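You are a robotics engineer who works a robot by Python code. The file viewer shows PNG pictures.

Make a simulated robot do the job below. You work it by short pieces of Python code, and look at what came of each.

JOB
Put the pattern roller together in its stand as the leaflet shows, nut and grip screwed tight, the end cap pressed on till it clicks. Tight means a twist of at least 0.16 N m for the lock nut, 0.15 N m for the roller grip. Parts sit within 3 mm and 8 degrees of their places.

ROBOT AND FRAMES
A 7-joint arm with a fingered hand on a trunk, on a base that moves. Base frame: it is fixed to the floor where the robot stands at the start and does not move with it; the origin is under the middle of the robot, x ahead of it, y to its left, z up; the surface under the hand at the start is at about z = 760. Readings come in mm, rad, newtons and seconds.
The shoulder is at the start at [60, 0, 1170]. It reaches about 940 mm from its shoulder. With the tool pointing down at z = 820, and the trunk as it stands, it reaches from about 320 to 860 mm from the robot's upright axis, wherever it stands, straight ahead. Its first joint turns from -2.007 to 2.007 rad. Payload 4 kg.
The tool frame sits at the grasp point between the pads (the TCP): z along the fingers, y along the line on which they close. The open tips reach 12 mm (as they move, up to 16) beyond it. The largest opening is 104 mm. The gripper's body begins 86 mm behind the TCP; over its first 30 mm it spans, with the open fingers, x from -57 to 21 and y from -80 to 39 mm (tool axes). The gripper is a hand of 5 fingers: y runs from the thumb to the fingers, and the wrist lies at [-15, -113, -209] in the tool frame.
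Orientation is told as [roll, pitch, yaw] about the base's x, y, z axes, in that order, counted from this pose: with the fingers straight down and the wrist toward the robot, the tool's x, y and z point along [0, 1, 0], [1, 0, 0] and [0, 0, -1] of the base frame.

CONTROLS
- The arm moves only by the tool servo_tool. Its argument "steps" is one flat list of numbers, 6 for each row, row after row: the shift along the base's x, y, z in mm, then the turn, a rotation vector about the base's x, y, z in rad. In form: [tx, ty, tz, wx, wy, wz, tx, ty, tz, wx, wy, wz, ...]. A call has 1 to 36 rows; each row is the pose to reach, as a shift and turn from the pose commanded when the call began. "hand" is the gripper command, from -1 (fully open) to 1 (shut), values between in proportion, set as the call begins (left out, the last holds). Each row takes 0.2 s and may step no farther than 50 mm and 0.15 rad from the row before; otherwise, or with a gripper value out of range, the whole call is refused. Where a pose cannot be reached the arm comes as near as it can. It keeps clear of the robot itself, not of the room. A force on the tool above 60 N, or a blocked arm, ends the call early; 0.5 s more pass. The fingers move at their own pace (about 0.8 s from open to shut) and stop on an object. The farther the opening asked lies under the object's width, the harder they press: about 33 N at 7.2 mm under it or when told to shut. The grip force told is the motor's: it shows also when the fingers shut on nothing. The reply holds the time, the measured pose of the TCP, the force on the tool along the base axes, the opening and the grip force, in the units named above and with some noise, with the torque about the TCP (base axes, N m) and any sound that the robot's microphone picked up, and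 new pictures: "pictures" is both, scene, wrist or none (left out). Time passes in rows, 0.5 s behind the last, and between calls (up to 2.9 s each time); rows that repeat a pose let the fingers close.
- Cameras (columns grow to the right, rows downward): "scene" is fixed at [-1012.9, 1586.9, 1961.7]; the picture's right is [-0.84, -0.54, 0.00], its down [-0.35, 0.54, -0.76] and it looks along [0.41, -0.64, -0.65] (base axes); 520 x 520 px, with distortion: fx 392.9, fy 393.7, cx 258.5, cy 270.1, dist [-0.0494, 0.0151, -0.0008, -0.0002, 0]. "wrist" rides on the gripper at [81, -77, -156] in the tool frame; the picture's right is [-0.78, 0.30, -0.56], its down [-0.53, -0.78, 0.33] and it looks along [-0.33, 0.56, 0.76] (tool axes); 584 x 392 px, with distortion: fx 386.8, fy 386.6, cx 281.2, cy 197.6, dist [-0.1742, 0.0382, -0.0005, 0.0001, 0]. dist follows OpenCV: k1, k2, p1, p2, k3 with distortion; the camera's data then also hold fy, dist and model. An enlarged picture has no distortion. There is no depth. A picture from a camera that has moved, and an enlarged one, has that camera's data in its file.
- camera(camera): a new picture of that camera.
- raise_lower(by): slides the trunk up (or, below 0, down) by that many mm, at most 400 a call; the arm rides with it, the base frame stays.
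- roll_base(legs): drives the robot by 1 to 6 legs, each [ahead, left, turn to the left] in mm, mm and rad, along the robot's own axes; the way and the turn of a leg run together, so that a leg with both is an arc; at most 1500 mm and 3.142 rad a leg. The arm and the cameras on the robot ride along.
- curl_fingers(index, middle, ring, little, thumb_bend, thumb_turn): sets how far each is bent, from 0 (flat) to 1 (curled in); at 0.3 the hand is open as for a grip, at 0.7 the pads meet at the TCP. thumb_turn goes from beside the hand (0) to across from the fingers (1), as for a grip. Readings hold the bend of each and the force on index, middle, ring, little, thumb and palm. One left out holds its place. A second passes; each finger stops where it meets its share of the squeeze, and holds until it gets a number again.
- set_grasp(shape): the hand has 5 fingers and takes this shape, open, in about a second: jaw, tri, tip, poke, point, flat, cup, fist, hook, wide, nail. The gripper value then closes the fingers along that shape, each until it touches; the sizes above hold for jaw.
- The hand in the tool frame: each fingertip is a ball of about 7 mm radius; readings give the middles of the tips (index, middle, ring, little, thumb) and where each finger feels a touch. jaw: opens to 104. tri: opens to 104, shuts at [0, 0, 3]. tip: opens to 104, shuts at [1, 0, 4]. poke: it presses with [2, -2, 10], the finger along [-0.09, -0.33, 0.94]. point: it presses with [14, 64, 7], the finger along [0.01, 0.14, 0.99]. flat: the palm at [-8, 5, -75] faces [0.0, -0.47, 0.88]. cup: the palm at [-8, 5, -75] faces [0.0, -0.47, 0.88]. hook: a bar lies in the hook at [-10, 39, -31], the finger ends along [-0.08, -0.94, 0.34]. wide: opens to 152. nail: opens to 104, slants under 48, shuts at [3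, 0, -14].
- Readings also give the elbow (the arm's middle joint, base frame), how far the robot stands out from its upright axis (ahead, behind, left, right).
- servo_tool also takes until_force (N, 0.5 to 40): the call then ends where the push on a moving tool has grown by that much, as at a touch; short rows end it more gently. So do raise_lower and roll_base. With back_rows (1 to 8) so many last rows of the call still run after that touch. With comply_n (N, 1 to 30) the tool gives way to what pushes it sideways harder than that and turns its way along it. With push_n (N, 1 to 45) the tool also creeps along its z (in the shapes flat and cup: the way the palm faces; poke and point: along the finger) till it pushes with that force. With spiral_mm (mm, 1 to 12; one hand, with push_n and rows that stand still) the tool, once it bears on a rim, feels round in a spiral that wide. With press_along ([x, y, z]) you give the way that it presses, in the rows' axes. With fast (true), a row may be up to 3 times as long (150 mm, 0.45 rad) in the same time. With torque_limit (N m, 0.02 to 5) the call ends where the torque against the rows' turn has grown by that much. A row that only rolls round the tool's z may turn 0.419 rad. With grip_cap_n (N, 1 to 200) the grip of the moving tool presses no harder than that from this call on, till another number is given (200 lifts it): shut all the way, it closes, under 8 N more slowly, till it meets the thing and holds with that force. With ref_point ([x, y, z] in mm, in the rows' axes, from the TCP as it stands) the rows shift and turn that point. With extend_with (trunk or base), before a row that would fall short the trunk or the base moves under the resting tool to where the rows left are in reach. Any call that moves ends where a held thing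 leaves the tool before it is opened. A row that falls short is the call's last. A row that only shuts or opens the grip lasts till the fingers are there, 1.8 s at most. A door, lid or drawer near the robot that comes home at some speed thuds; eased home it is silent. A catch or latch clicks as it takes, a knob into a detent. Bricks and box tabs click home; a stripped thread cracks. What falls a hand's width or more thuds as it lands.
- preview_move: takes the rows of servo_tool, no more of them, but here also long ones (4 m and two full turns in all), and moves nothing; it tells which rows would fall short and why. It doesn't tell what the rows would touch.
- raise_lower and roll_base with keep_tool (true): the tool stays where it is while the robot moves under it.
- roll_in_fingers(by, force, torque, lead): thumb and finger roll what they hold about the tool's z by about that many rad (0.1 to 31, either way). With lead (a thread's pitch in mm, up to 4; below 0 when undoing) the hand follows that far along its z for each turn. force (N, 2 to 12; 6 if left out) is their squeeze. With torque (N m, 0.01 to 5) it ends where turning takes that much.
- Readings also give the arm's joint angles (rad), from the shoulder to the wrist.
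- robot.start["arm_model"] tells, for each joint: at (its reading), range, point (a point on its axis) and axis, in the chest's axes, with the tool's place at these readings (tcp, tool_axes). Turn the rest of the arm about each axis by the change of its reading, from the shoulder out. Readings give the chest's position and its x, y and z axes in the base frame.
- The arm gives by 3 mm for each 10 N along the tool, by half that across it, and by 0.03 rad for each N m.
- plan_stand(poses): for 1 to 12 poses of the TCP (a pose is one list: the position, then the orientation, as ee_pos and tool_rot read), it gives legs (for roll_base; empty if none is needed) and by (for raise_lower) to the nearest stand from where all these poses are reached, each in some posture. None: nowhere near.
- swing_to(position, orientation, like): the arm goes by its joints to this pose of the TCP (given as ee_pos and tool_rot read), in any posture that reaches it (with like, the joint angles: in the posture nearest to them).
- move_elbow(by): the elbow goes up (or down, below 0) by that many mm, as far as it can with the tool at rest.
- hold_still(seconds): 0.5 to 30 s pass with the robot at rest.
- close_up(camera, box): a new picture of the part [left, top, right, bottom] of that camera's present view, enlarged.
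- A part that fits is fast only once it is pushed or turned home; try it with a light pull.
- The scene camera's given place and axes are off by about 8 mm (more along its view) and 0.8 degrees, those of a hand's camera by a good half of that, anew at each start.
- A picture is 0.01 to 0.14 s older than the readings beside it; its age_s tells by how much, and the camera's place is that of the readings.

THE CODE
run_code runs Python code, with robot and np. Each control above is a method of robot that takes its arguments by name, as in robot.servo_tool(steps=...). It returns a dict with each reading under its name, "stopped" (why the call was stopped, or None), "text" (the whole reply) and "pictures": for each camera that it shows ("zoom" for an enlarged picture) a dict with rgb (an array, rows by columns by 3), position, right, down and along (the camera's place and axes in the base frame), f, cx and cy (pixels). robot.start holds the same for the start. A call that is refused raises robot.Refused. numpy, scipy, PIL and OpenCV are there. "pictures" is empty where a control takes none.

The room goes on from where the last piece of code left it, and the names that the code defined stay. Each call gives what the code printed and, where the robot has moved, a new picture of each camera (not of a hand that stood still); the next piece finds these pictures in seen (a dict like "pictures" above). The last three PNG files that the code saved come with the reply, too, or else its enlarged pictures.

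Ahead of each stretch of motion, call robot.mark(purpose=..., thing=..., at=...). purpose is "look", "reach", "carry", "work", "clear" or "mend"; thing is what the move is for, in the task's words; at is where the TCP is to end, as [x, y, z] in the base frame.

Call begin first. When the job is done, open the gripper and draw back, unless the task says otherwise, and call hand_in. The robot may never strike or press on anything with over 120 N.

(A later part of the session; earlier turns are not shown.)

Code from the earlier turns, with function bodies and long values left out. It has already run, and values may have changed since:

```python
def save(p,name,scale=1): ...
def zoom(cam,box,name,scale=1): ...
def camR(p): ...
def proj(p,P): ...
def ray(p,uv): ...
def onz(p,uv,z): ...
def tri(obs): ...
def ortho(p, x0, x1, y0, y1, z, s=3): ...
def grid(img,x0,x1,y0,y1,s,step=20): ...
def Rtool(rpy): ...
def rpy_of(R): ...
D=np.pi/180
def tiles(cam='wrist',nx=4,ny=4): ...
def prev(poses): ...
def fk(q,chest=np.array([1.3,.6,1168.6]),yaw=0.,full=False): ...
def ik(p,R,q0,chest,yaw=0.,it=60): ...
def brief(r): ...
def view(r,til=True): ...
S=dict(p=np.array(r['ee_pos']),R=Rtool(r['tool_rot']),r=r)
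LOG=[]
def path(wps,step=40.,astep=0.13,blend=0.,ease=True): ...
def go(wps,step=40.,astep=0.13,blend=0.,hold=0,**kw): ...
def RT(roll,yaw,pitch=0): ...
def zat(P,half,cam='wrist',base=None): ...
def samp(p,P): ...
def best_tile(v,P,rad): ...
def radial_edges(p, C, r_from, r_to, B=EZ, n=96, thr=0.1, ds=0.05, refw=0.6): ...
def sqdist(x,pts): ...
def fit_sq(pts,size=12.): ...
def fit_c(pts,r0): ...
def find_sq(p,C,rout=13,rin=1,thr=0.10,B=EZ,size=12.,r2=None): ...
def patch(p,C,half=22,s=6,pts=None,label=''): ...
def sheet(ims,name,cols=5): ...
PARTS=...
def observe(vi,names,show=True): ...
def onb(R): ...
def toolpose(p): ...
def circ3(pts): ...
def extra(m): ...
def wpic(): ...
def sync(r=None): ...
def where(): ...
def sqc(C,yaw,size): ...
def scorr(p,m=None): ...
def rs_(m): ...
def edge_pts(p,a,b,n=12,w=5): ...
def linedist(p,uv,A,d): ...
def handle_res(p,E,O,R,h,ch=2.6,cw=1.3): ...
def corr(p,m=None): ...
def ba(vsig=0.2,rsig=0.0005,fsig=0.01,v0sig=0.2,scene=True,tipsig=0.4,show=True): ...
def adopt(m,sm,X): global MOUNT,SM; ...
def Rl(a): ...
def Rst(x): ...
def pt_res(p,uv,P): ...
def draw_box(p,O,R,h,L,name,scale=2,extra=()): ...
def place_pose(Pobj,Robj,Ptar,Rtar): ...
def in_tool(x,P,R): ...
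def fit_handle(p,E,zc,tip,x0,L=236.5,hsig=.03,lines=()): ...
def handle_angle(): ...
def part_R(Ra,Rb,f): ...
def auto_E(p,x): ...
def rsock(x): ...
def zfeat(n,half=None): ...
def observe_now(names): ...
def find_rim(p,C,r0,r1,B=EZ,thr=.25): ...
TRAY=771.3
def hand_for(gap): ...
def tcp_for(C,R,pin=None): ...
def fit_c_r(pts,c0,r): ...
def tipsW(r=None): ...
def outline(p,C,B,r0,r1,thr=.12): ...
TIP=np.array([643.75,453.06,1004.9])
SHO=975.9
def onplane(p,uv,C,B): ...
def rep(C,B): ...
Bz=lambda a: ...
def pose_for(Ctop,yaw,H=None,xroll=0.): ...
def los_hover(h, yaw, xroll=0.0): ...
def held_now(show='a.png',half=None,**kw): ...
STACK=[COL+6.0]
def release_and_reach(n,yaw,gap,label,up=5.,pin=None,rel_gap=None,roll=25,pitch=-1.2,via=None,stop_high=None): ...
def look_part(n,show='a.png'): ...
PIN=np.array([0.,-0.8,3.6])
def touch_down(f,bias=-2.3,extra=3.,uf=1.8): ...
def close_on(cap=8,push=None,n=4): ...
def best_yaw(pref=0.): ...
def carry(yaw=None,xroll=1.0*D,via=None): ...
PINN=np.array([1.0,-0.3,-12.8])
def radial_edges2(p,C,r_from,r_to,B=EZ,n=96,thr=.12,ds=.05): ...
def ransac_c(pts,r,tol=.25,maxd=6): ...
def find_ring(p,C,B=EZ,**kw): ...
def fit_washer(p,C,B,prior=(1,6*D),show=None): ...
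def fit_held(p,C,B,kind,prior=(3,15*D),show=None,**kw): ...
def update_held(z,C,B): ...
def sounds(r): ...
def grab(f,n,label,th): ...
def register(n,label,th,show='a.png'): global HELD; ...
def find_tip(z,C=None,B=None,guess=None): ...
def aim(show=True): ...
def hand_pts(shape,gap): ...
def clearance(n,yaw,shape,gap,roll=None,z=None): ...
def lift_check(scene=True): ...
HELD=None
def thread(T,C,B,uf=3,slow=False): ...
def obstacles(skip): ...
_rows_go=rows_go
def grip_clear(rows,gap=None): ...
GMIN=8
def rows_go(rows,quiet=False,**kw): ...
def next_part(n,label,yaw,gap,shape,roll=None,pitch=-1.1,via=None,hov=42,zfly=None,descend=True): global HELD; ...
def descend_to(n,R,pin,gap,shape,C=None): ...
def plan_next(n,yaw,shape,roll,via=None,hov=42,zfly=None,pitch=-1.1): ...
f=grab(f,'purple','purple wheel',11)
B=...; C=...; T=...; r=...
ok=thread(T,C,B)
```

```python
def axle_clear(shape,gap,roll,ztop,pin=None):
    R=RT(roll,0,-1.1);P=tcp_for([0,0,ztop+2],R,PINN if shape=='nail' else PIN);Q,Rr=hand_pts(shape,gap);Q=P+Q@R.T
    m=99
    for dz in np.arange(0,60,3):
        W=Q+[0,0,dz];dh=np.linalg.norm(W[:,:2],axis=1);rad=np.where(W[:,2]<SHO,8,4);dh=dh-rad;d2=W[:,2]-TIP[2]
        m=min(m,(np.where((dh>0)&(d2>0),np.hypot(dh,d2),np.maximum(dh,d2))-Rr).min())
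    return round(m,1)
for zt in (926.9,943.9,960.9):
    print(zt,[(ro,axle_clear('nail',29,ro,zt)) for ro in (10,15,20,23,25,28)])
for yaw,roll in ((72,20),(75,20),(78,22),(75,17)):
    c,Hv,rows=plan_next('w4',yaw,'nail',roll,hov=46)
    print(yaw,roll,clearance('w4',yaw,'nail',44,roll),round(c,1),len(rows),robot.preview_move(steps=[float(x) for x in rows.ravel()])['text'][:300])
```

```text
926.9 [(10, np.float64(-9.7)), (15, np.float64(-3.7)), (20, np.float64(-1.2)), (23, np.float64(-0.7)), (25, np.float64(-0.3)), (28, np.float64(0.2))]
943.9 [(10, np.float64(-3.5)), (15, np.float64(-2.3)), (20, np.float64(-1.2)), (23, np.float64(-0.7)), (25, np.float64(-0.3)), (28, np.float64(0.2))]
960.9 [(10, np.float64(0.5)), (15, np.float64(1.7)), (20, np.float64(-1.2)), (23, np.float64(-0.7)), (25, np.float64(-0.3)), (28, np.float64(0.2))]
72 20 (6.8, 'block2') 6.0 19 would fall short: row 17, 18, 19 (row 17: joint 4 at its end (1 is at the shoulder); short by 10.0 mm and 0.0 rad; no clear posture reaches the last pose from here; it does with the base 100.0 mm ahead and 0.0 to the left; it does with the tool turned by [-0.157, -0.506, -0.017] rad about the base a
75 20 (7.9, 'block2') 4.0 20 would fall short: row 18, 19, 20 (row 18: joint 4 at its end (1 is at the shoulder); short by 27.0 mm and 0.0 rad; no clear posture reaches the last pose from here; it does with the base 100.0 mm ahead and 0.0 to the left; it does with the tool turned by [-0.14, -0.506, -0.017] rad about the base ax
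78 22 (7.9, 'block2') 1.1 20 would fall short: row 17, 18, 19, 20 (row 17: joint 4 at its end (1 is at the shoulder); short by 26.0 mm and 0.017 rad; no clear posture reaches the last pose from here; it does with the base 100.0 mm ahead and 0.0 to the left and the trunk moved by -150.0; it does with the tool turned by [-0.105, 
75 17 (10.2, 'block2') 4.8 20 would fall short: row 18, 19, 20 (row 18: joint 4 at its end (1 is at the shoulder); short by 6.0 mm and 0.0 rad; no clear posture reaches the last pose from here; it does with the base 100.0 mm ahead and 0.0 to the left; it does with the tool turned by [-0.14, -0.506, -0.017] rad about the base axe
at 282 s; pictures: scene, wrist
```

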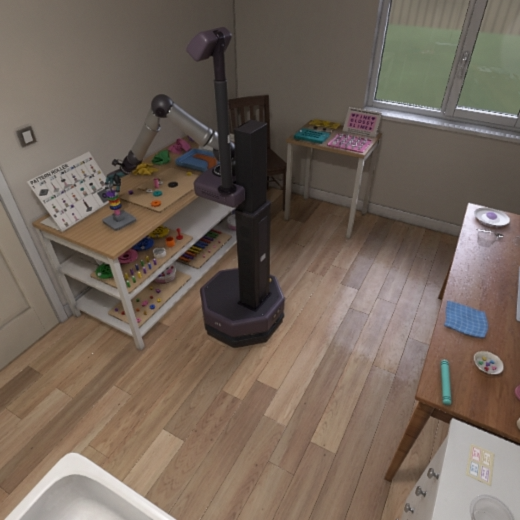

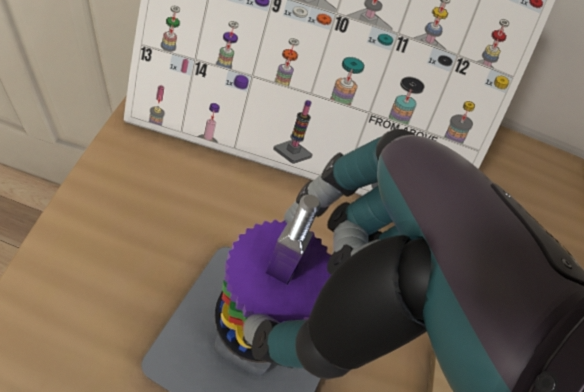

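```python
def clear_all(n,yaw,shape,gap,roll,z=None,C=None):
    R=RT(roll,yaw,-1.1);P=tcp_for([*(PARTS[n][:2] if C is None else C[:2]),z or TRAY+8.3],R,PINN if shape=='nail' else PIN);Q,Rr=hand_pts(shape,gap);Q=P+Q@R.T
    out={}
    for nm,c,rad,top in obstacles(n):
        dh=np.linalg.norm(Q[:,:2]-c,axis=1)-rad;dz=Q[:,2]-top;d=np.where((dh>0)&(dz>0),np.hypot(dh,dz),np.maximum(dh,dz))-Rr
        if d.min()<out.get(nm,(14,))[0]: out[nm]=(round(float(d.min()),1),int(d.argmin()//7))
    return out
def reach_ok(P,R,pre=None):
    sync();wps=(pre or [])+[(P+[0,0,80],R,200),(P,R,200)]
    rows=path(wps,step=200,astep=.4)
    return robot.preview_move(steps=[float(x) for x in rows.ravel()])['text']
for yaw,roll in ((65,15),(60,15),(60,12),(55,12),(50,12),(45,12),(35,12),(25,12),(10,12),(0,12),(-10,12),(-20,12),(-25,15),(-30,15),(-25,20),(-30,20),(-25,24)):
    R=RT(roll,yaw,-1.1);P=tcp_for([*PARTS['w4'][:2],TRAY+5],R,PINN)
    print(yaw,roll,clear_all('w4',yaw,'nail',44,roll),reach_ok(P,R)[:90])
print(S['r']['chest position'],S['r']['trunk travel left (down, up)'],S['r']['stands out'],S['r']['fingertips'])
```

```text
65 15 {'block2': (6.9, 10)} would fall short: row 4 (row 4: joint 4 at its end (1 is at the shoulder); short by 16.0 m
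60 15 {'block2': (5.2, 10)} every row is in reach
fingertips at the last pose, as now bent (base frame): [[759.0, 52.0
60 12 {'block2': (6.8, 10)} every row is in reach
fingertips at the last pose, as now bent (base frame): [[759.0, 52.0
55 12 {'block2': (5.6, 10)} every row is in reach
fingertips at the last pose, as now bent (base frame): [[762.0, 50.0
50 12 {'blk2': (12.6, 3), 'block2': (4.9, 10)} every row is in reach
fingertips at the last pose, as now bent (base frame): [[764.0, 49.0
45 12 {'blk2': (9.4, 3), 'block2': (4.5, 10)} every row is in reach
fingertips at the last pose, as now bent (base frame): [[767.0, 47.0
35 12 {'blk2': (4.6, 3), 'block2': (3.6, 10)} every row is in reach
fingertips at the last pose, as now bent (base frame): [[771.0, 43.0
25 12 {'blk2': (2.2, 3), 'block2': (2.5, 9)} every row is in reach
fingertips at the last pose, as now bent (base frame): [[774.0, 38.0
10 12 {'blk2': (3.0, 3), 'block2': (2.0, 9)} every row is in reach
fingertips at the last pose, as now bent (base frame): [[777.0, 30.0
0 12 {'blk2': (6.5, 3), 'block2': (2.0, 9)} every row is in reach
fingertips at the last pose, as now bent (base frame): [[778.0, 24.0
-10 12 {'blk2': (12.3, 3), 'block2': (2.3, 6)} every row is in reach
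fingertips at the last pose, as now bent (base frame): [[778.0, 18.0
-20 12 {'block2': (0.4, 2)} every row is in reach
fingertips at the last pose, as now bent (base frame): [[777.0, 12.0
-25 15 {'block2': (-2.4, 2)} every row is in reach
fingertips at the last pose, as now bent (base frame): [[777.0, 10.0
-30 15 {'grip': (11.4, 3), 'block2': (-4.9, 2)} every row is in reach
fingertips at the last pose, as now bent (base frame): [[776.0, 7.0,
-25 20 {'block2': (-2.9, 2)} every row is in reach
fingertips at the last pose, as now bent (base frame): [[777.0, 11.0
-30 20 {'grip': (12.0, 3), 'block2': (-5.3, 2)} every row is in reach
fingertips at the last pose, as now bent (base frame): [[776.0, 9.0,
-25 24 {'block2': (-3.4, 2)} every row is in reach
fingertips at the last pose, as now bent (base frame): [[778.0, 12.0
[62.6, 131.8, 1169.9] [-750.0, 240.0] [635.0, 276.0, 335.0, 276.0] [[-0.1, 33.5, 4.2], [-9.1, -2.4, -58.4], [-24.8, -4.4, -65.3], [-37.0, -5.5, -70.4], [-0.9, -32.1, 2.9]]
at 282 s; pictures: scene, wrist
```

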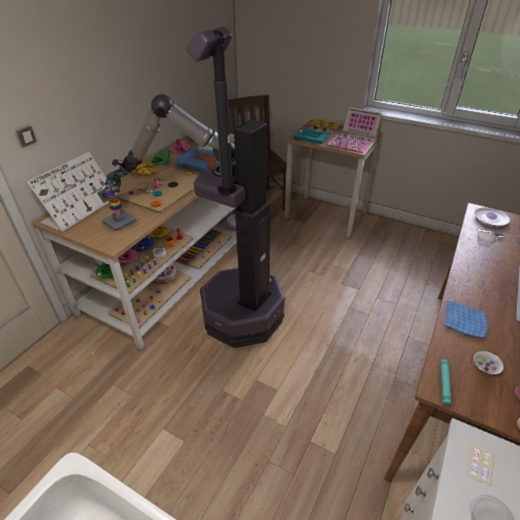

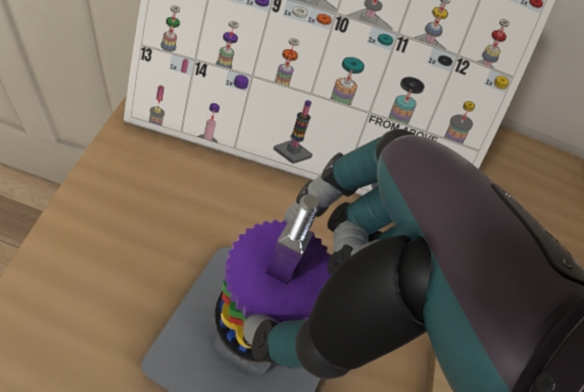

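```python
def next_wps(n,yaw,shape,roll,pitch=-1.1,via=None,hov=42,zfly=None,lead=.12,off=(0,0),Pg=None):
    sync();R=RT(roll,yaw,pitch);pin=PINN if shape=='nail' else PIN
    if Pg is None: Pg=tcp_for([*PARTS[n][:2],TRAY+8.3],R,pin)
    side=S['R'][:,0].copy();side[2]=0;side/=np.linalg.norm(side)
    p1=S['p']-side*42+[0,0,12];was=S['r']['shape']
    rel=45 if was=='nail' else 74 if HELD['kind']=='disc' else 68
    Hv=Pg+[0,0,hov+(14 if shape=='nail' else 0)]
    zt=zfly or max(858,min(p1[2],900))
    wps=[(S['p']+[0,0,4],None,5),(p1,None,22)]+(via or [])+[(np.r_[Hv[:2]+lead*(p1-Hv)[:2]+off,zt],R,45),(Hv,R,26)]
    rows=np.r_[np.zeros((2,6)),path(wps,blend=1.2)]
    return wps,rows,rel,R,pin,Pg,was
def next_part(n,label,yaw,gap,shape,roll=None,descend=True,**kw):
    global HELD
    roll=roll or (30 if shape=='nail' else 25)
    wps,rows,rel,R,pin,Pg,was=next_wps(n,yaw,shape,roll,**kw)
    pv=robot.preview_move(steps=[float(x) for x in rows.ravel()])['text']
    if 'every row' not in pv: print(pv);return None
    c=grip_clear(rows,rel)
    if c<GMIN: print('too near the grip',c);return None
    k=2+int(np.nonzero(np.linalg.norm(rows[2:,:3],axis=1)>38)[0][0])+1
    robot.mark(purpose='clear',thing=HELD['n'],at=list(S['p']+rows[k-1,:3]))
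    r=rows_go(rows[:k],hand=hand_for(rel),quiet=True);HELD=None
    if r['stopped'] or sounds(r) or max(r['finger forces'])>1: brief(r);print(sounds(r));return None
    robot.mark(purpose='reach',thing=label,at=list(Pg))
    r=go(wps[2:],blend=1.2,quiet=True)
    if r['stopped'] or sounds(r): brief(r);print(sounds(r));return None
    if was!=shape: S['r']=robot.set_grasp(shape=shape)
    f=look_part(n,None)
    if not descend: return f
    return descend_to(n,R,pin,gap,shape,f['C'] if f is not None and np.linalg.norm(f['C']-PARTS[n])<12 else None)
def static_clear(P,R,shape,gap,skip=None):
    Q,Rr=hand_pts(shape,gap);Q=P+Q@R.T;out={}
    for nm,c,rad,top in obstacles(skip):
        dh=np.linalg.norm(Q[:,:2]-c,axis=1)-rad;dz=Q[:,2]-top;d=np.where((dh>0)&(dz>0),np.hypot(dh,dz),np.maximum(dh,dz))-Rr
        if d.min()<out.get(nm,(25,))[0]: out[nm]=(round(float(d.min()),1),int(d.argmin()//7))
    return out
wps,rows,rel,R,pin,Pg,was=next_wps('w4',52,'nail',14,hov=42,lead=.03,off=(8,-4),zfly=890)
print(grip_clear(rows,rel),len(rows),robot.preview_move(steps=[float(x) for x in rows.ravel()])['text'][:60],clear_all('w4',52,'nail',44,14))
print(static_clear(wps[-1][0],R,'tip',104),[static_clear(Pg+[0,0,h],R,'tip',g,'w4') for h,g in ((45,80),(35,60),(27,48))])
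```

```text
24.714989950511715 18 every row is in reach
fingertips at the last pose, as now be {'block2': (3.9, 10)}
{} [{}, {'grip': (23.6, 2)}, {'grip': (22.5, 2)}]
at 282 s; pictures: scene, wrist
```

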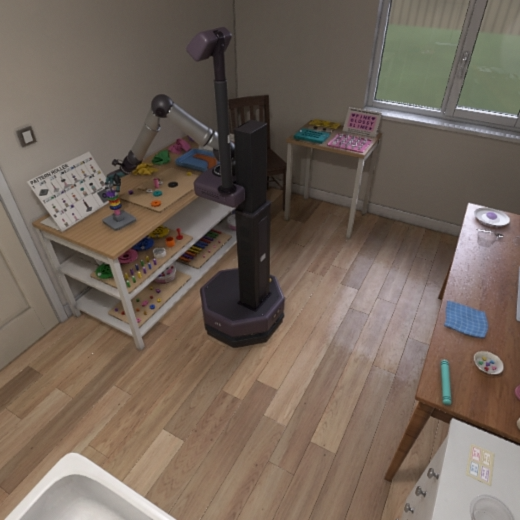

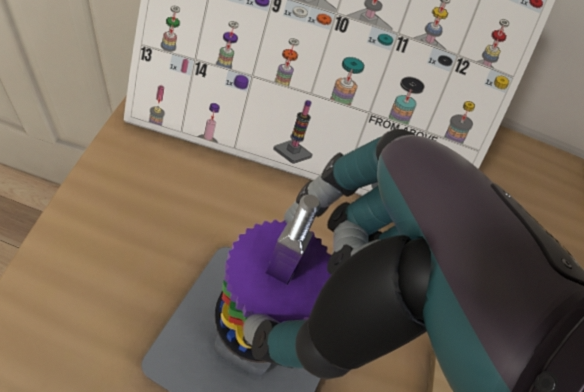

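```python
f=next_part('w4','washer',52,44,'nail',roll=14,hov=42,lead=.03,off=(8,-4),zfly=890)
```

```text
w4 [745.4  20.  777.2] moved [ 0.  -0.1] yaw 0.0 n 171 tips [780.   68.2 822.8] [707.4 -24.2 821.4] off [  1.7  -2.  -44.9]
None [-0.4, -0.8, -0.7] 43.8 [0.0, 0.0, 0.0, 0.0, 0.0, 0.1] [0.244, 1.639, -0.51, 0.527, -1.815, -1.285, 1.485] []
w4 [744.4  18.8 777.2] moved [-1.  -1.3] yaw 0.0 n 152 tips [762.5  43.3 786.8] [726.7  -3.5 786.5] off [-0.2 -1.1 -9.5]
at 291 s; pictures: scene, wrist, a.png
```

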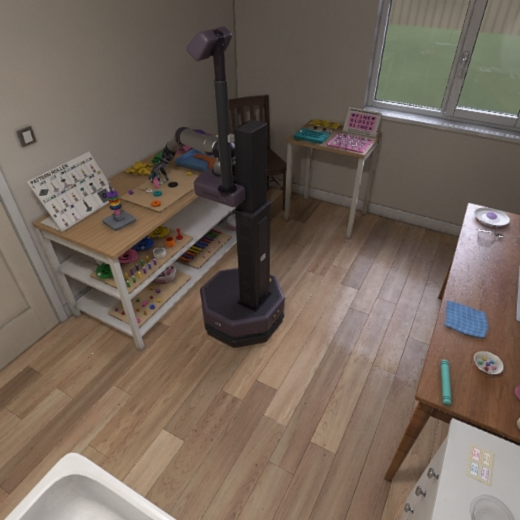

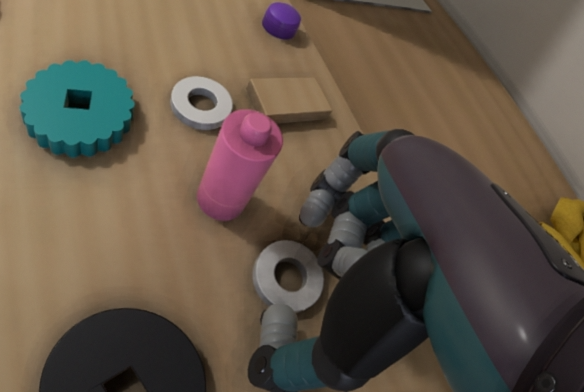

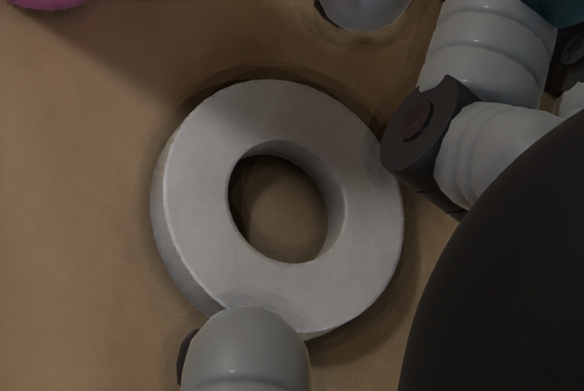

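```python
q=wpic();VG=[zat([726.3,69.4,805],42,base=q)];VC=[zat([805,206,780],24,base=q)];VW=[zat(PARTS['w1'],70,base=q)]
save(VG[0],'b.png');save(VC[0],'c.png')
f=grab(f,'w4','washer',6)
if f is not None:
    lift_check(False)
    z,C,B=held_now('a.png',prior=(1.5,8*D))
```

```text
touch [0.7, -0.3, 0.9] [0.1, 0.1, 0.0, 0.0, 0.6, 0.0] [761.3  43.4 780.7] [725.6  -3.3 780.4]
gap 30.1 [7.1, 0.0, 0.1, 0.0, 7.2, 0.0] [1.1, -0.1, 2.8] [2.1, 22.0, -14.0] [2.6, -23.4, -15.3] [[-1.6, 17.3, -9.2], None, None, None, [-1.0, -19.2, -8.8]]
w4 [743.   18.6 777.2] moved [-2.4 -1.5] yaw 0.0 n 134 tips [756.   36.7 779.4] [727.8   1.1 779.8] off [ 1.1 -0.3 -2.4]
dz -0.1 (179, 229)
in tool [  0.7  -0.3 -12.4]
None 30.0 [4.6, 0.0, 0.1, 0.0, 4.1, 0.1] [2.1, 22.0, -13.5] [2.6, -23.4, -15.3] [[-2.3, 17.0, -8.6], None, None, None, [-0.7, -18.7, -10.6]]
held {'C': [746.4, 19.82, 792.44], 'tilt_xy_yaw': [-0.37, 1.32, -0.02]} (158, 226) expected {'C': [746.1, 20.19, 792.81], 'tilt_xy_yaw': [0.02, 0.02, -0.01]}
at 296 s; pictures: scene, wrist, b.png, c.png, a.png
```

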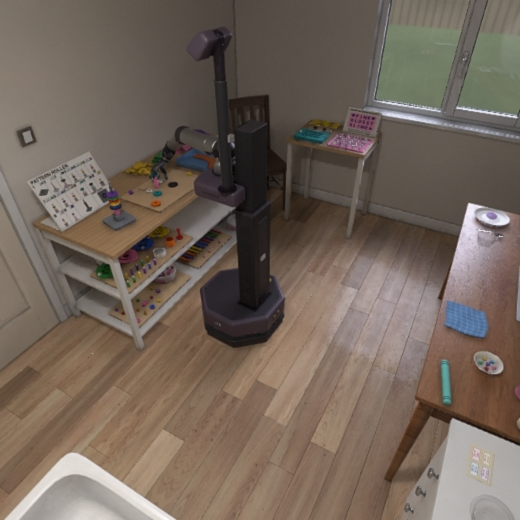

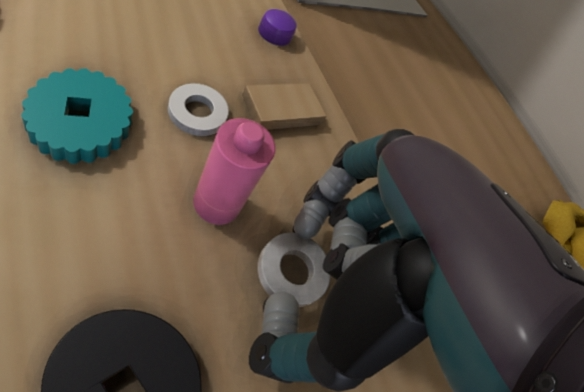

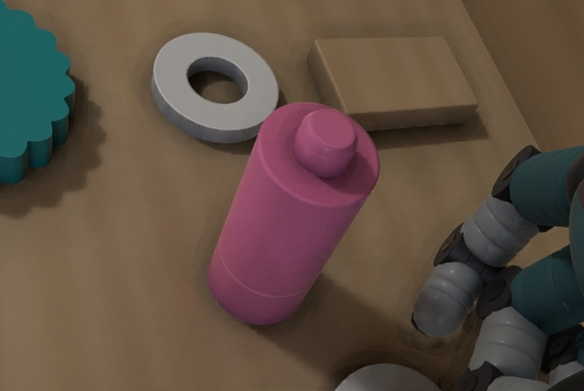

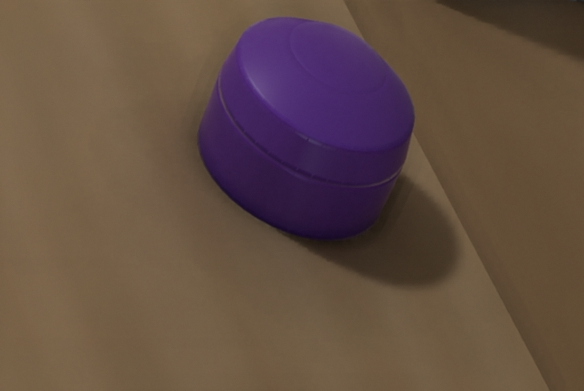

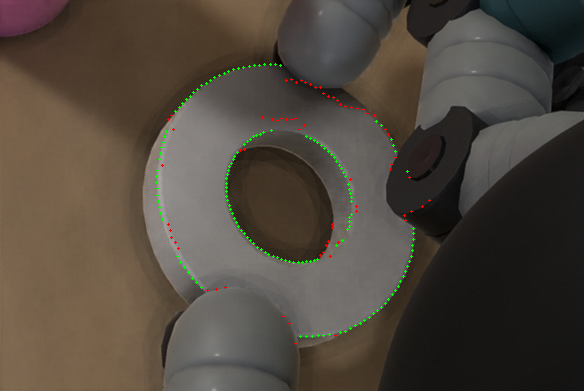

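```python
update_held(wpic(),C,B)
try:
    r=carry(yaw=-58*D,xroll=8*D)
    if r is not None: T,C,B=aim()
except Exception as e: print(e)
```

```text
stopped in row 7: the held thing left the tool; the commanded pose is now the measured one gap 15.7 [0.1, 0.0, 0.1, 0.1, 0.0, 0.1] [0.051, 1.269, -0.527, 1.052, -1.745, -1.201, 1.457] [14.7 -1.6 44.5] None
held {'C': [739.52, 72.66, 880.01], 'tilt_xy_yaw': [7.08, 6.88, -6.26]} (28, 153) expected {'C': [732.04, 73.31, 887.47], 'tilt_xy_yaw': [0.22, 1.22, -6.77]}
tip [ 639.25  448.56 1004.9 ] 0.0 d [-100.27  375.9   124.89]
at 298 s; pictures: scene, wrist, a.png
```

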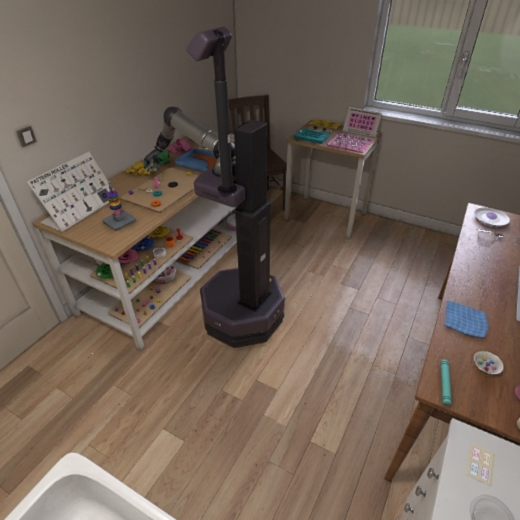

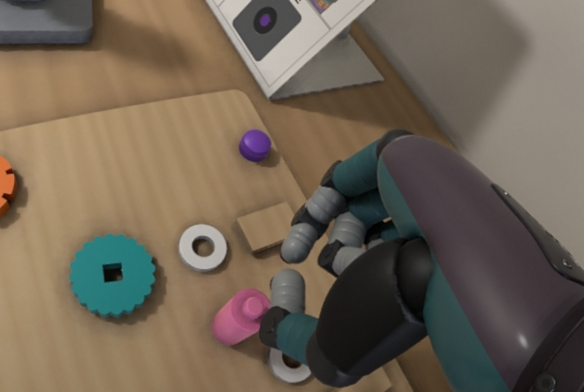

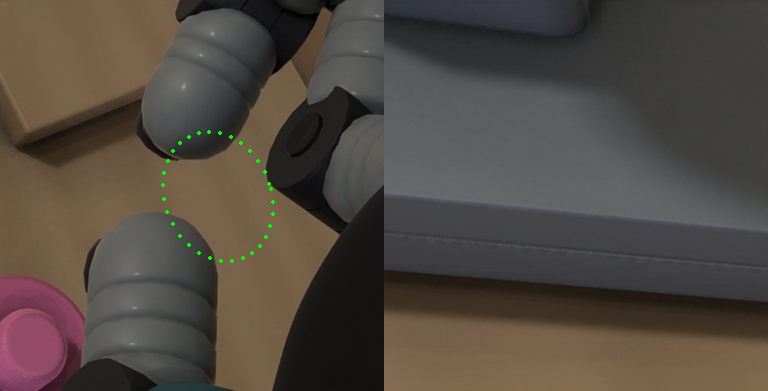

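```python
print(S['r']['text'])
HELD0=HELD;HELD=None
q=wpic();p=corr(q)
c=onz(p,[290,365],777.2) if True else None
print(c)
z=zat(np.array(c).ravel(),45,base=q);save(z,'a.png',1.5)
zs=zat([735,50,780],110,'scene');save(zs,'b.png',1.5)
```

```text
time: 298.0
ee_pos: [729.8, 78.3, 878.2]
tool_rot: [0.256, -0.028, 0.777]
force: [0.6, 0.2, 0.6]
moment: [0.09, 0.02, 0.0]
finger_gap: 15.7
grip_force: 0.1
shape: nail
bend: [0.74, 0.93, 0.95, 0.96, 0.5, 1.0]
finger forces: [0.1, 0.0, 0.1, 0.1, 0.0, 0.1]
fingertips: [[3.1, 12.6, -14.1], [-9.0, -4.0, -47.9], [-24.5, -6.7, -56.2], [-36.4, -7.8, -62.8], [1.6, -16.5, -14.8]]
joint angles: [0.051, 1.269, -0.527, 1.052, -1.745, -1.201, 1.457]
elbow: [452.1, 111.3, 1273.6]
joints allow a turn about the tool's z of: [1.396, -0.698]
trunk travel left (down, up): [-750.0, 240.0]
robot x, y, heading: [64.5, 128.2, 0.002]
stands out: [743.0, 276.0, 276.0, 276.0]
chest position: [63.3, 129.2, 1168.8]
chest axes: [[1.0, -0.0004, -0.0031], [0.0004, 1.0, 0.0009], [0.0031, -0.0009, 1.0]]
heard: thud
stopped in row 7: the held thing left the tool; the commanded pose is now the measured one
[753.54890408  25.83413883 777.2       ]
at 298 s; pictures: a.png, b.png
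```

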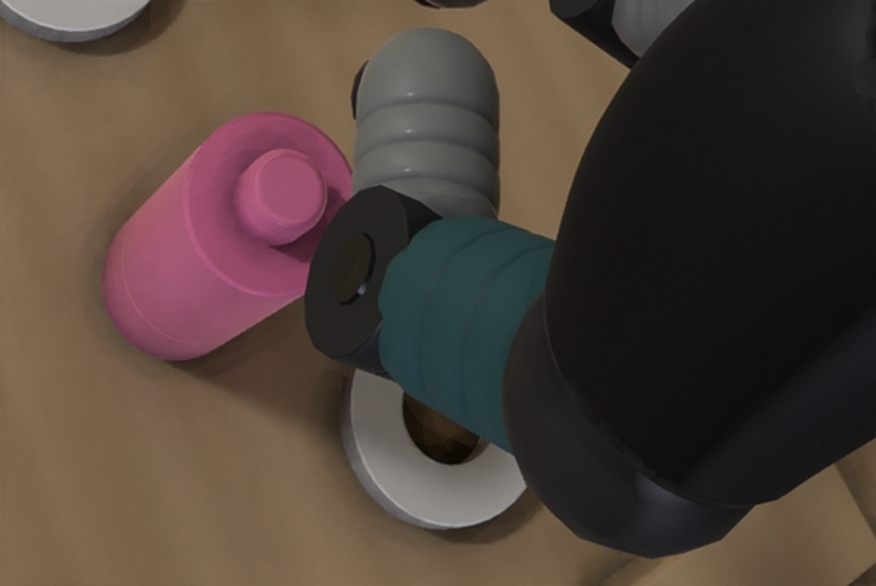

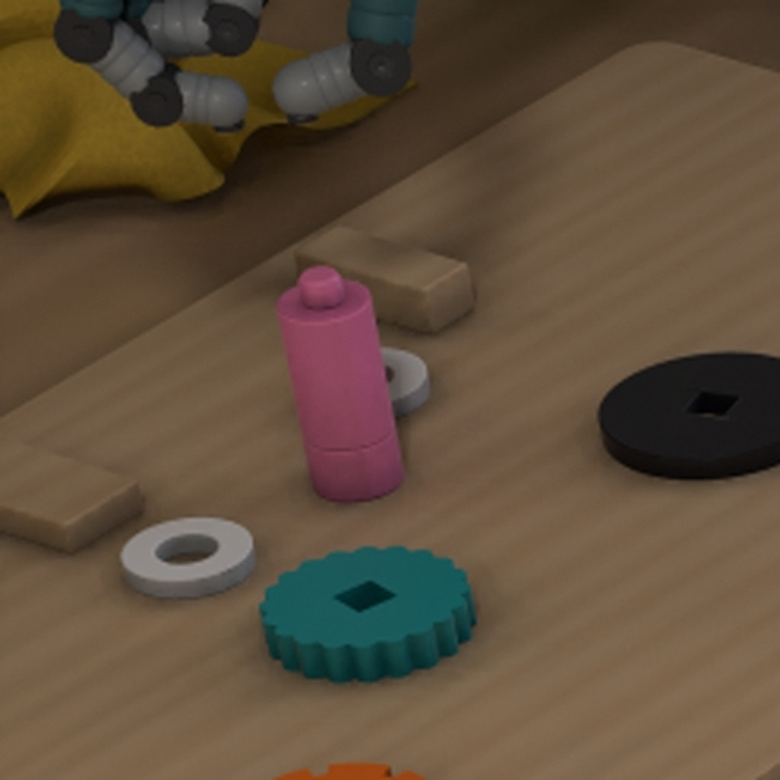

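```python
f=find_ring(corr(z),np.array([753.5,26.5,777.2]));print(f['C'],f['n'])
PARTS['w4']=np.array(f['C'])
for r in LOG:
    if r.get('shape')=='nail' and (r['finger forces'][0]>1.5 ):
        print(r['time'],r['finger_gap'],r['finger forces'][0],r['finger forces'][4],np.round(np.array(r['tool_rot'])/D,1),r['ee_pos'][2],r['fingertips'][0],r['fingertips'][4],r.get('touch') and (r['touch'][0],r['touch'][4]))
for n in ('w4','w1'):
  for roll in (20,23,26):
    print(n,roll,[(y,)+clearance(n,y,'nail',43,roll) for y in range(-60,70,10)])
```

```text
[758.75  30.25 777.2 ] 75
103.9 28.3 6.4 5.6 [30.1 -0.7  5.4] 767.4 [3.1, 20.6, -13.6] [1.7, -22.9, -16.0] ([2.0, 15.4, -10.4], [-1.2, -17.7, -9.3])
105.1 28.9 3.9 3.5 [30.1 -0.7  5.4] 782.0 [1.7, 20.9, -13.7] [1.7, -22.9, -16.0] ([2.5, 16.3, -8.2], [-1.6, -17.9, -8.9])
109.2 28.8 3.2 3.0 [30.4 -4.5 -3. ] 1009.4 [1.7, 20.9, -13.7] [1.7, -22.9, -16.0] ([2.5, 16.6, -7.9], [-1.8, -17.7, -8.6])
116.3 29.1 3.8 3.3 [30.4 -4.5 -3. ] 868.8 [1.7, 20.9, -13.7] [2.8, -23.3, -15.1] ([0.8, 15.6, -8.0], [-0.9, -17.1, -9.0])
158.0 28.0 6.7 7.1 [30.4 -1.1 -8.1] 768.5 [2.6, 20.5, -14.1] [3.0, -23.1, -14.8] ([0.4, 16.3, -8.7], [-0.6, -17.6, -7.9])
159.1 27.3 3.9 3.7 [30.4 -1.1 -8.2] 783.2 [2.3, 20.1, -13.3] [1.1, -23.1, -14.5] ([-1.6, 15.9, -8.0], [-0.8, -18.0, -8.7])
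163.9 27.5 3.6 3.4 [33.8 -3.1 -4.2] 1006.4 [2.3, 20.1, -13.3] [1.1, -23.1, -14.5] ([-2.1, 16.1, -8.4], [-0.8, -18.1, -7.5])
166.8 26.9 2.9 2.8 [33.9 -3.1 -4.4] 964.6 [1.6, 20.0, -13.4] [1.4, -23.2, -15.0] ([-2.3, 14.9, -8.1], [-1.2, -17.2, -8.9])
168.8 27.1 3.2 3.2 [33.9 -3.1 -4.4] 888.5 [2.3, 18.8, -13.3] [1.4, -23.2, -15.0] ([-1.3, 15.5, -8.5], [-1.8, -18.5, -7.2])
204.8 28.2 6.3 6.4 [ 26.   -1.3 -40.3] 768.5 [2.1, 20.9, -13.1] [3.0, -23.9, -15.2] ([-1.6, 16.1, -8.4], [1.3, -18.0, -8.9])
205.9 27.0 3.6 3.6 [ 26.   -1.4 -40.2] 784.7 [2.9, 19.4, -13.0] [2.3, -23.8, -13.8] ([-2.2, 16.1, -6.7], [-2.2, -17.9, -7.2])
210.9 26.9 3.4 3.4 [30.1  1.9 -7.2] 1011.4 [2.9, 19.4, -13.0] [2.3, -23.8, -13.8] ([-2.3, 15.3, -6.7], [-1.8, -16.3, -6.6])
213.8 26.9 3.4 3.5 [30.1  1.9 -7.2] 964.9 [2.9, 19.4, -13.0] [2.3, -23.8, -13.8] ([-1.6, 15.9, -5.9], [-1.2, -16.8, -6.9])
215.6 26.9 3.5 3.6 [30.1  1.9 -7.2] 907.4 [2.9, 19.4, -13.0] [2.3, -23.8, -13.8] ([-1.9, 16.5, -7.5], [-1.9, -16.8, -7.3])
250.8 29.4 5.9 6.3 [ 22.9  -0.9 -39. ] 766.3 [2.8, 21.1, -14.2] [1.5, -24.1, -14.2] ([2.0, 15.0, -10.1], [-1.1, -18.4, -8.4])
252.0 28.6 4.5 4.3 [ 22.9  -0.9 -39. ] 781.2 [2.8, 21.1, -14.2] [2.6, -23.3, -15.4] ([1.3, 15.5, -8.0], [-2.2, -17.4, -7.9])
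255.6 28.6 4.3 4.2 [28.6 -0.6 -5.2] 1008.7 [2.8, 21.1, -14.2] [1.2, -24.0, -14.7] ([0.5, 15.9, -8.0], [-2.1, -17.5, -9.3])
258.6 29.9 2.2 2.4 [28.6 -0.6 -5.2] 962.5 [2.1, 20.8, -13.2] [2.6, -24.6, -16.0] ([-2.4, 16.9, -7.7], [-2.4, -16.5, -9.1])
260.0 29.9 2.4 2.2 [28.8 -0.8 -5.1] 919.8 [2.1, 20.8, -13.2] [2.6, -24.6, -16.0] ([-1.8, 14.9, -8.0], [-2.3, -17.1, -8.4])
295.1 30.1 7.1 7.2 [14.2 -1.1 51.7] 766.2 [2.1, 22.0, -14.0] [2.6, -23.4, -15.3] ([-1.6, 17.3, -9.2], [-1.0, -19.2, -8.8])
296.3 30.0 4.6 4.1 [14.2 -1.1 51.7] 782.5 [2.1, 22.0, -13.5] [2.6, -23.4, -15.3] ([-2.3, 17.0, -8.6], [-0.7, -18.7, -10.6])
w4 20 [(-60, -19.0, 'grip'), (-50, -20.7, 'grip'), (-40, -12.7, 'grip'), (-30, -4.1, 'grip'), (-20, -2.6, 'block2'), (-10, -2.6, 'block2'), (0, -2.6, 'block2'), (10, -2.3, 'block2'), (20, -0.3, 'block2'), (30, 0.6, 'block2'), (40, 2.7, 'block2'), (50, 5.4, 'block2'), (60, 6.9, 'block2')]
w4 23 [(-60, -19.5, 'grip'), (-50, -20.5, 'grip'), (-40, -12.4, 'grip'), (-30, -3.8, 'grip'), (-20, -4.4, 'block2'), (-10, -4.4, 'block2'), (0, -4.4, 'block2'), (10, -4.1, 'block2'), (20, -2.2, 'block2'), (30, -1.3, 'block2'), (40, 1.1, 'block2'), (50, 2.7, 'block2'), (60, 4.5, 'block2')]
w4 26 [(-60, -19.7, 'grip'), (-50, -20.2, 'grip'), (-40, -12.0, 'grip'), (-30, -3.4, 'grip'), (-20, -6.2, 'block2'), (-10, -6.2, 'block2'), (0, -6.2, 'block2'), (10, -6.0, 'block2'), (20, -4.0, 'block2'), (30, -3.1, 'block2'), (40, -0.8, 'block2'), (50, 0.1, 'block2'), (60, 2.2, 'block2')]
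w1 20 [(-60, -6.6, 'grip'), (-50, -10.4, 'grip'), (-40, -17.8, 'grip'), (-30, -20.0, 'grip'), (-20, -18.6, 'grip'), (-10, -18.3, 'grip'), (0, -12.3, 'grip'), (10, -10.0, 'grip'), (20, -5.9, 'teal'), (30, -1.7, 'teal'), (40, -0.7, 'grip'), (50, -6.3, 'grip'), (60, -8.8, 'grip')]
w1 23 [(-60, -7.0, 'grip'), (-50, -9.7, 'grip'), (-40, -19.6, 'grip'), (-30, -17.7, 'grip'), (-20, -18.9, 'grip'), (-10, -18.8, 'grip'), (0, -15.9, 'grip'), (10, -10.0, 'grip'), (20, -5.9, 'teal'), (30, -1.4, 'teal'), (40, -3.9, 'grip'), (50, -9.2, 'grip'), (60, -10.6, 'grip')]
w1 26 [(-60, -7.0, 'grip'), (-50, -11.4, 'grip'), (-40, -18.6, 'grip'), (-30, -18.7, 'grip'), (-20, -18.1, 'grip'), (-10, -16.9, 'grip'), (0, -15.9, 'grip'), (10, -12.0, 'grip'), (20, -5.8, 'teal'), (30, -1.9, 'grip'), (40, -7.1, 'grip'), (50, -12.1, 'grip'), (60, -11.9, 'grip')]
at 298 s; pictures: none, as the robot has not moved
```

```python
p=corr(z)
o=onz(p,np.array([[352,420],[370,475],[410,515],[450,527],[500,512],[525,488]])/1.5,777.2)[:,:2]
i_=onz(p,np.array([[403,405],[415,445],[450,464],[480,447]])/1.5,777.2)[:,:2]
from scipy.optimize import least_squares
s=least_squares(lambda c:np.r_[np.linalg.norm(o-c,axis=1)-17.85,np.linalg.norm(i_-c,axis=1)-8.75],[753,27]);print(s.x,np.round(s.fun,2))
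PARTS['w4']=np.r_[s.x,777.2]
for yaw in (30,35,40,45,50):
    R=RT(8,yaw,-1.1);print(yaw,clear_all('w4',yaw,'nail',44,8),reach_ok(tcp_for([*s.x,TRAY+5],R,PINN),R)[:40])
for C_,yaw,roll in (((746,12),38,8),((739,-5),33,8),((738,-22),25,8),((740,-42),12,8),((745,-65),-5,8),((745,-65),-5,29)):
    print(C_,clear_all('w4',yaw,'nail',32 if roll<20 else 44,roll,C=np.array(C_)))
```

```text
[758.73848253  30.35237432] [-0.12  0.06  0.2   0.26  0.12  0.2  -0.28 -0.06 -0.12 -0.76]
30 {'block2': (8.1, 10)} every row is in reach
fingertips at the 
35 {'block2': (8.7, 10)} every row is in reach
fingertips at the 
40 {'block2': (9.7, 10)} every row is in reach
fingertips at the 
45 {'block2': (10.9, 10)} every row is in reach
fingertips at the 
50 {'block2': (12.2, 10)} every row is in reach
fingertips at the 
(746, 12) {'blk2': (10.3, 3), 'block2': (4.8, 10)}
(739, -5) {'blk2': (5.9, 3), 'block2': (2.3, 6)}
(738, -22) {'blk2': (8.4, 3), 'block2': (-4.6, 2)}
(740, -42) {'block2': (2.7, 2)}
(745, -65) {}
(745, -65) {}
at 298 s; pictures: scene, wrist
```

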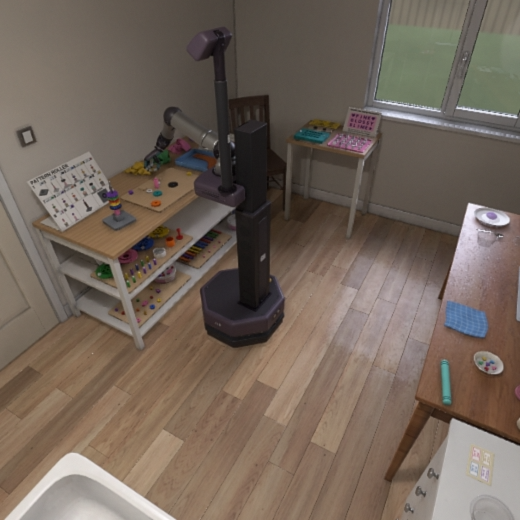

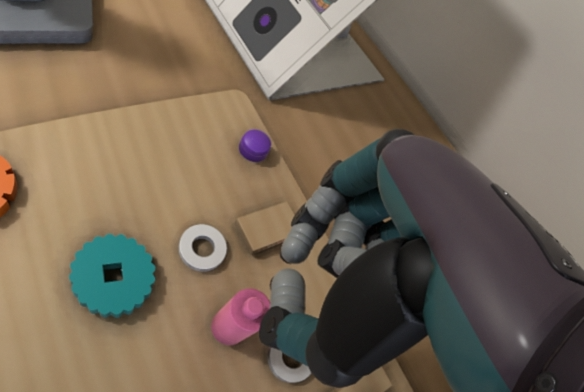

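```python
for yaw in (-10,0,10,20): print(yaw,clear_all('w4',yaw,'nail',44,8))
best=[]
for x in range(712,745,4):
    for y in range(6,32,4):
        if np.hypot(x-661.6,y+9.1)<56 or np.hypot(x-726.3,y-69.4)<42: continue
        for yaw in (-35,-30,-25,-20,-15,-10):
            c=clear_all('w4',yaw,'nail',44,28,C=np.array([x,y]));m=min([v[0] for v in c.values()]+[14])
            best.append((m,x,y,yaw,c))
best.sort(key=lambda t:-t[0])
for b in best[:12]: print(b)
```

```text
-10 {'grip': (10.8, 3), 'block2': (4.2, 9)}
0 {'block2': (4.2, 9)}
10 {'block2': (5.2, 9)}
20 {'block2': (7.1, 10)}
(8.4, 720, 26, -15, {'blk2': (8.4, 3), 'block2': (9.5, 1)})
(8.2, 716, 26, -20, {'blk2': (8.2, 13), 'block2': (10.6, 1)})
(8.1, 720, 26, -20, {'blk2': (10.2, 13), 'block2': (8.1, 1)})
(8.1, 732, 26, -10, {'blk2': (8.1, 3), 'block2': (9.4, 6)})
(7.8, 724, 26, -15, {'blk2': (9.2, 3), 'block2': (7.8, 1)})
(7.6, 716, 22, -20, {'blk2': (7.6, 3), 'block2': (8.9, 1)})
(7.6, 716, 26, -15, {'blk2': (7.6, 3), 'block2': (11.5, 1)})
(7.6, 720, 26, -25, {'blk2': (7.9, 13), 'block2': (7.6, 1)})
(7.2, 716, 18, -25, {'blk2': (7.2, 10), 'block2': (8.8, 1)})
(6.9, 716, 22, -25, {'blk2': (6.9, 10), 'block2': (9.4, 1)})
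(6.9, 720, 10, -35, {'blk2': (6.9, 10), 'block2': (9.0, 1)})
(6.9, 720, 14, -30, {'blk2': (8.1, 13), 'block2': (6.9, 1)})
at 298 s; pictures: none, as the robot has not moved
```

```python
sync();R=RT(8,8,-1.1);Pg=tcp_for([*PARTS['w4'][:2],TRAY+8.3],R,PINN)
wps=[(np.r_[Pg[:2]+[0,2],862],R,30),(Pg+[0,0,27],R,24),(Pg+[0,0,9],R,10),(Pg+[0,0,6],R,3)]
rows=path(wps,astep=.13,blend=1);print(len(rows),grip_clear(rows,44),robot.preview_move(steps=[float(x) for x in rows.ravel()])['text'][:30])
if grip_clear(rows,44)>8:
    robot.mark(purpose='mend',thing='washer',at=list(Pg))
    r=_rows_go(rows,hand=hand_for(44),quiet=True);print(r['stopped'],r['force'],r['finger_gap'],r['finger forces'],r['joint angles'],sounds(r));f=look_part('w4')
```

```text
12 22.33048166205232 every row is in reach
fingerti
None [0.4, -0.8, 0.7] 43.1 [0.1, 0.1, 0.0, 0.0, 0.0, 0.0] [0.019, 1.388, -0.478, 1.171, -1.333, -0.651, 1.491] []
w4 [758.6  30.2 777.2] moved [-0.1 -0.1] yaw 0.0 n 153 tips [787.2  33.7 785.9] [729.8  25.1 786.2] off [ 0.1  0.8 -8.9]
at 301 s; pictures: scene, wrist, a.png
```

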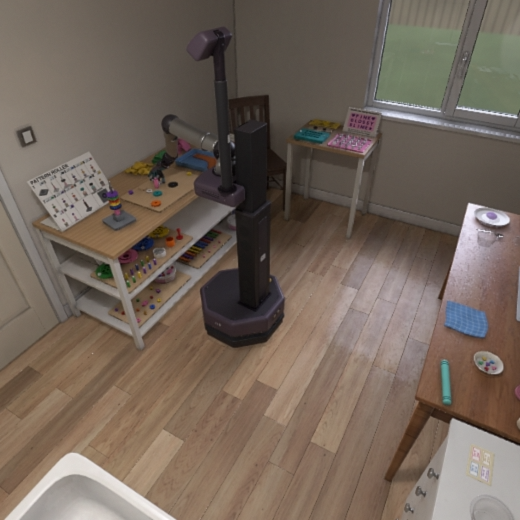

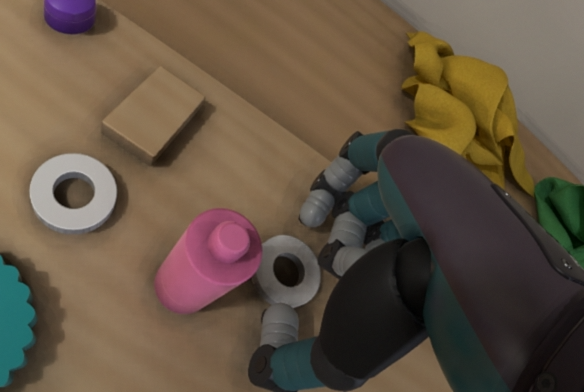

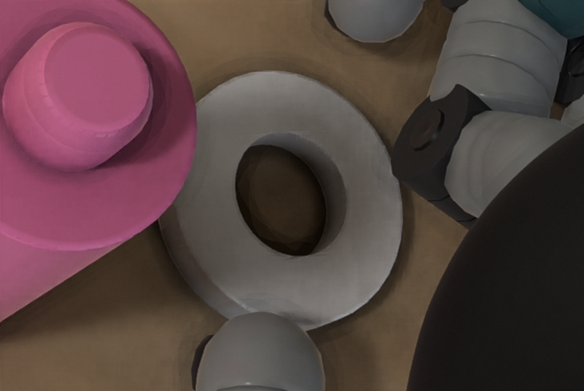

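```python
q=wpic();VG.append(zat([726.3,69.4,808],36,base=q))
touch_down(f,bias=-.3);r=close_on(3.5,push=2)
sync();a,b=tipsW();mid=(a+b)/2;print(mid, S['p']+S['R']@PINN)
M=S['p']+S['R']@PINN
E=np.array([729,23,M[2]+1.0]);R1=RT(9,-8,-1.1)
rows=path([(S['p']+[-1,0,1.],None,2),(tcp_for(E,R1,PINN),R1,7)],astep=.06,blend=.8);print(len(rows),grip_clear(rows))
robot.mark(purpose='mend',thing='washer',at=list(tcp_for(E,R1,PINN)))
r=rows_go(rows,quiet=True);print(r['stopped'],r['finger_gap'],r['finger forces'],r['force'])
if not r['stopped']:
    R2=RT(28,-12,-1.1);E2=np.array([729,23,TRAY+8.3+4])
    rows=np.r_[np.zeros((2,6)),path([(tcp_for(E2,R2,PINN),R2,10)],astep=.11,blend=.8)]
    r=rows_go(rows,hand=hand_for(44),quiet=True);print(r['stopped'],r['finger_gap'],r['finger forces'],r['force'],sounds(r))
    PARTS['w4']=np.array([729,23,777.2]);f=look_part('w4')
```

```text
touch [0.2, 0.2, 0.0] [0.0, 0.0, 0.1, 0.0, 0.4, 0.0] [787.1  35.1 779.9] [728.5  26.9 780.4]
gap 28.3 [4.2, 0.1, 0.1, 0.1, 4.6, 0.1] [-0.8, -0.3, 3.3] [2.2, 21.1, -14.3] [2.4, -22.6, -15.0] [[-0.4, 15.8, -10.2], None, None, None, [2.3, -17.7, -10.7]]
[758.17557436  32.57586391 780.1862895 ] [758.80344136  31.62635051 778.18149342]
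7 20.52131878881123
None 27.4 [4.1, 0.0, 0.0, 0.0, 3.7, 0.1] [0.3, -1.4, 2.0]
None 43.4 [0.0, 0.0, 0.0, 0.0, 0.0, 0.1] [0.1, -0.1, 0.3] []
w4 [728.2  23.2 777.2] moved [-0.8  0.2] yaw 0.0 n 136 tips [757.6  16.3 784.1] [699.   27.9 783.9] off [-0.   1.  -6.8]
at 310 s; pictures: scene, wrist, a.png
```

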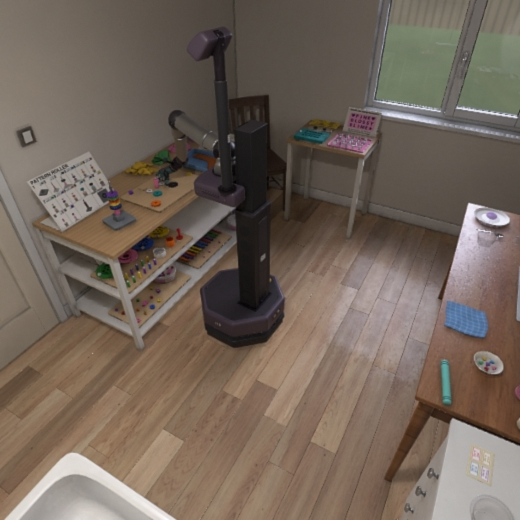

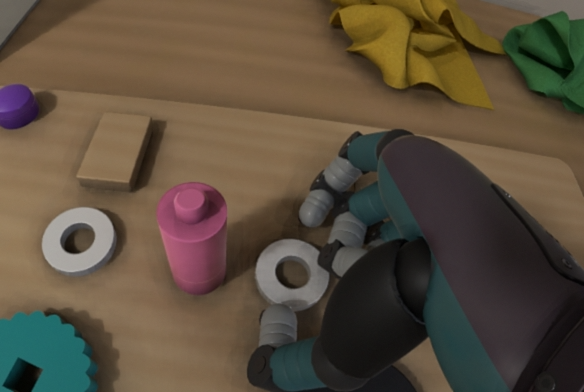

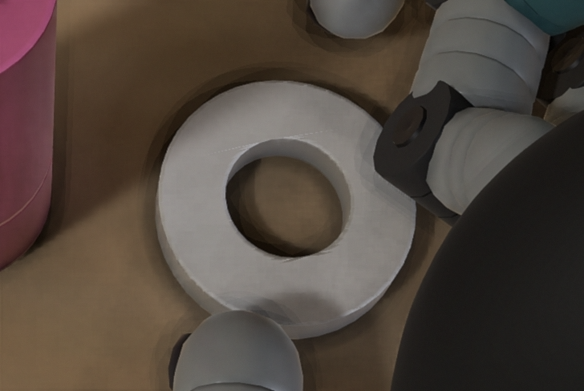

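```python
q=wpic();VG.append(zat([726.3,69.4,805],40,base=q))
robot.mark(purpose='mend',thing='washer',at=list(S['p']-[0,0,4]))
f=grab(f,'w4','washer',6)
if f is not None:
    lift_check(False)
    z,C,B=held_now('a.png',prior=(1.5,8*D))
```

```text
touch [0.8, -0.1, -0.1] [0.1, 0.1, 0.0, 0.1, 0.4, 0.0] [757.9  18.3 779.1] [699.5  29.6 778.8]
gap 28.2 [6.6, 0.0, 0.1, 0.0, 7.7, 0.0] [-1.1, -0.9, 3.0] [2.1, 21.5, -13.7] [2.7, -23.8, -15.0] [[-0.8, 15.7, -8.7], None, None, None, [0.4, -18.8, -8.8]]
w4 [729.4  23.3 777.2] moved [0.5 0.3] yaw 0.0 n 102 tips [750.8  19.  779.3] [706.5  28.4 780. ] off [ 0.8 -0.4 -2.4]
dz 0.3 (160, 221)
in tool [  1.3  -0.4 -12.5]
None 28.1 [3.8, 0.0, 0.0, 0.0, 3.7, 0.1] [2.3, 21.1, -12.8] [0.9, -24.5, -15.6] [[-0.9, 15.2, -9.0], None, None, None, [1.2, -18.8, -8.7]]
held {'C': [727.77, 24.15, 791.07], 'tilt_xy_yaw': [0.06, 0.61, -0.12]} (146, 224) expected {'C': [727.98, 24.48, 791.7], 'tilt_xy_yaw': [0.07, 0.12, -0.12]}
at 314 s; pictures: scene, wrist, a.png
```

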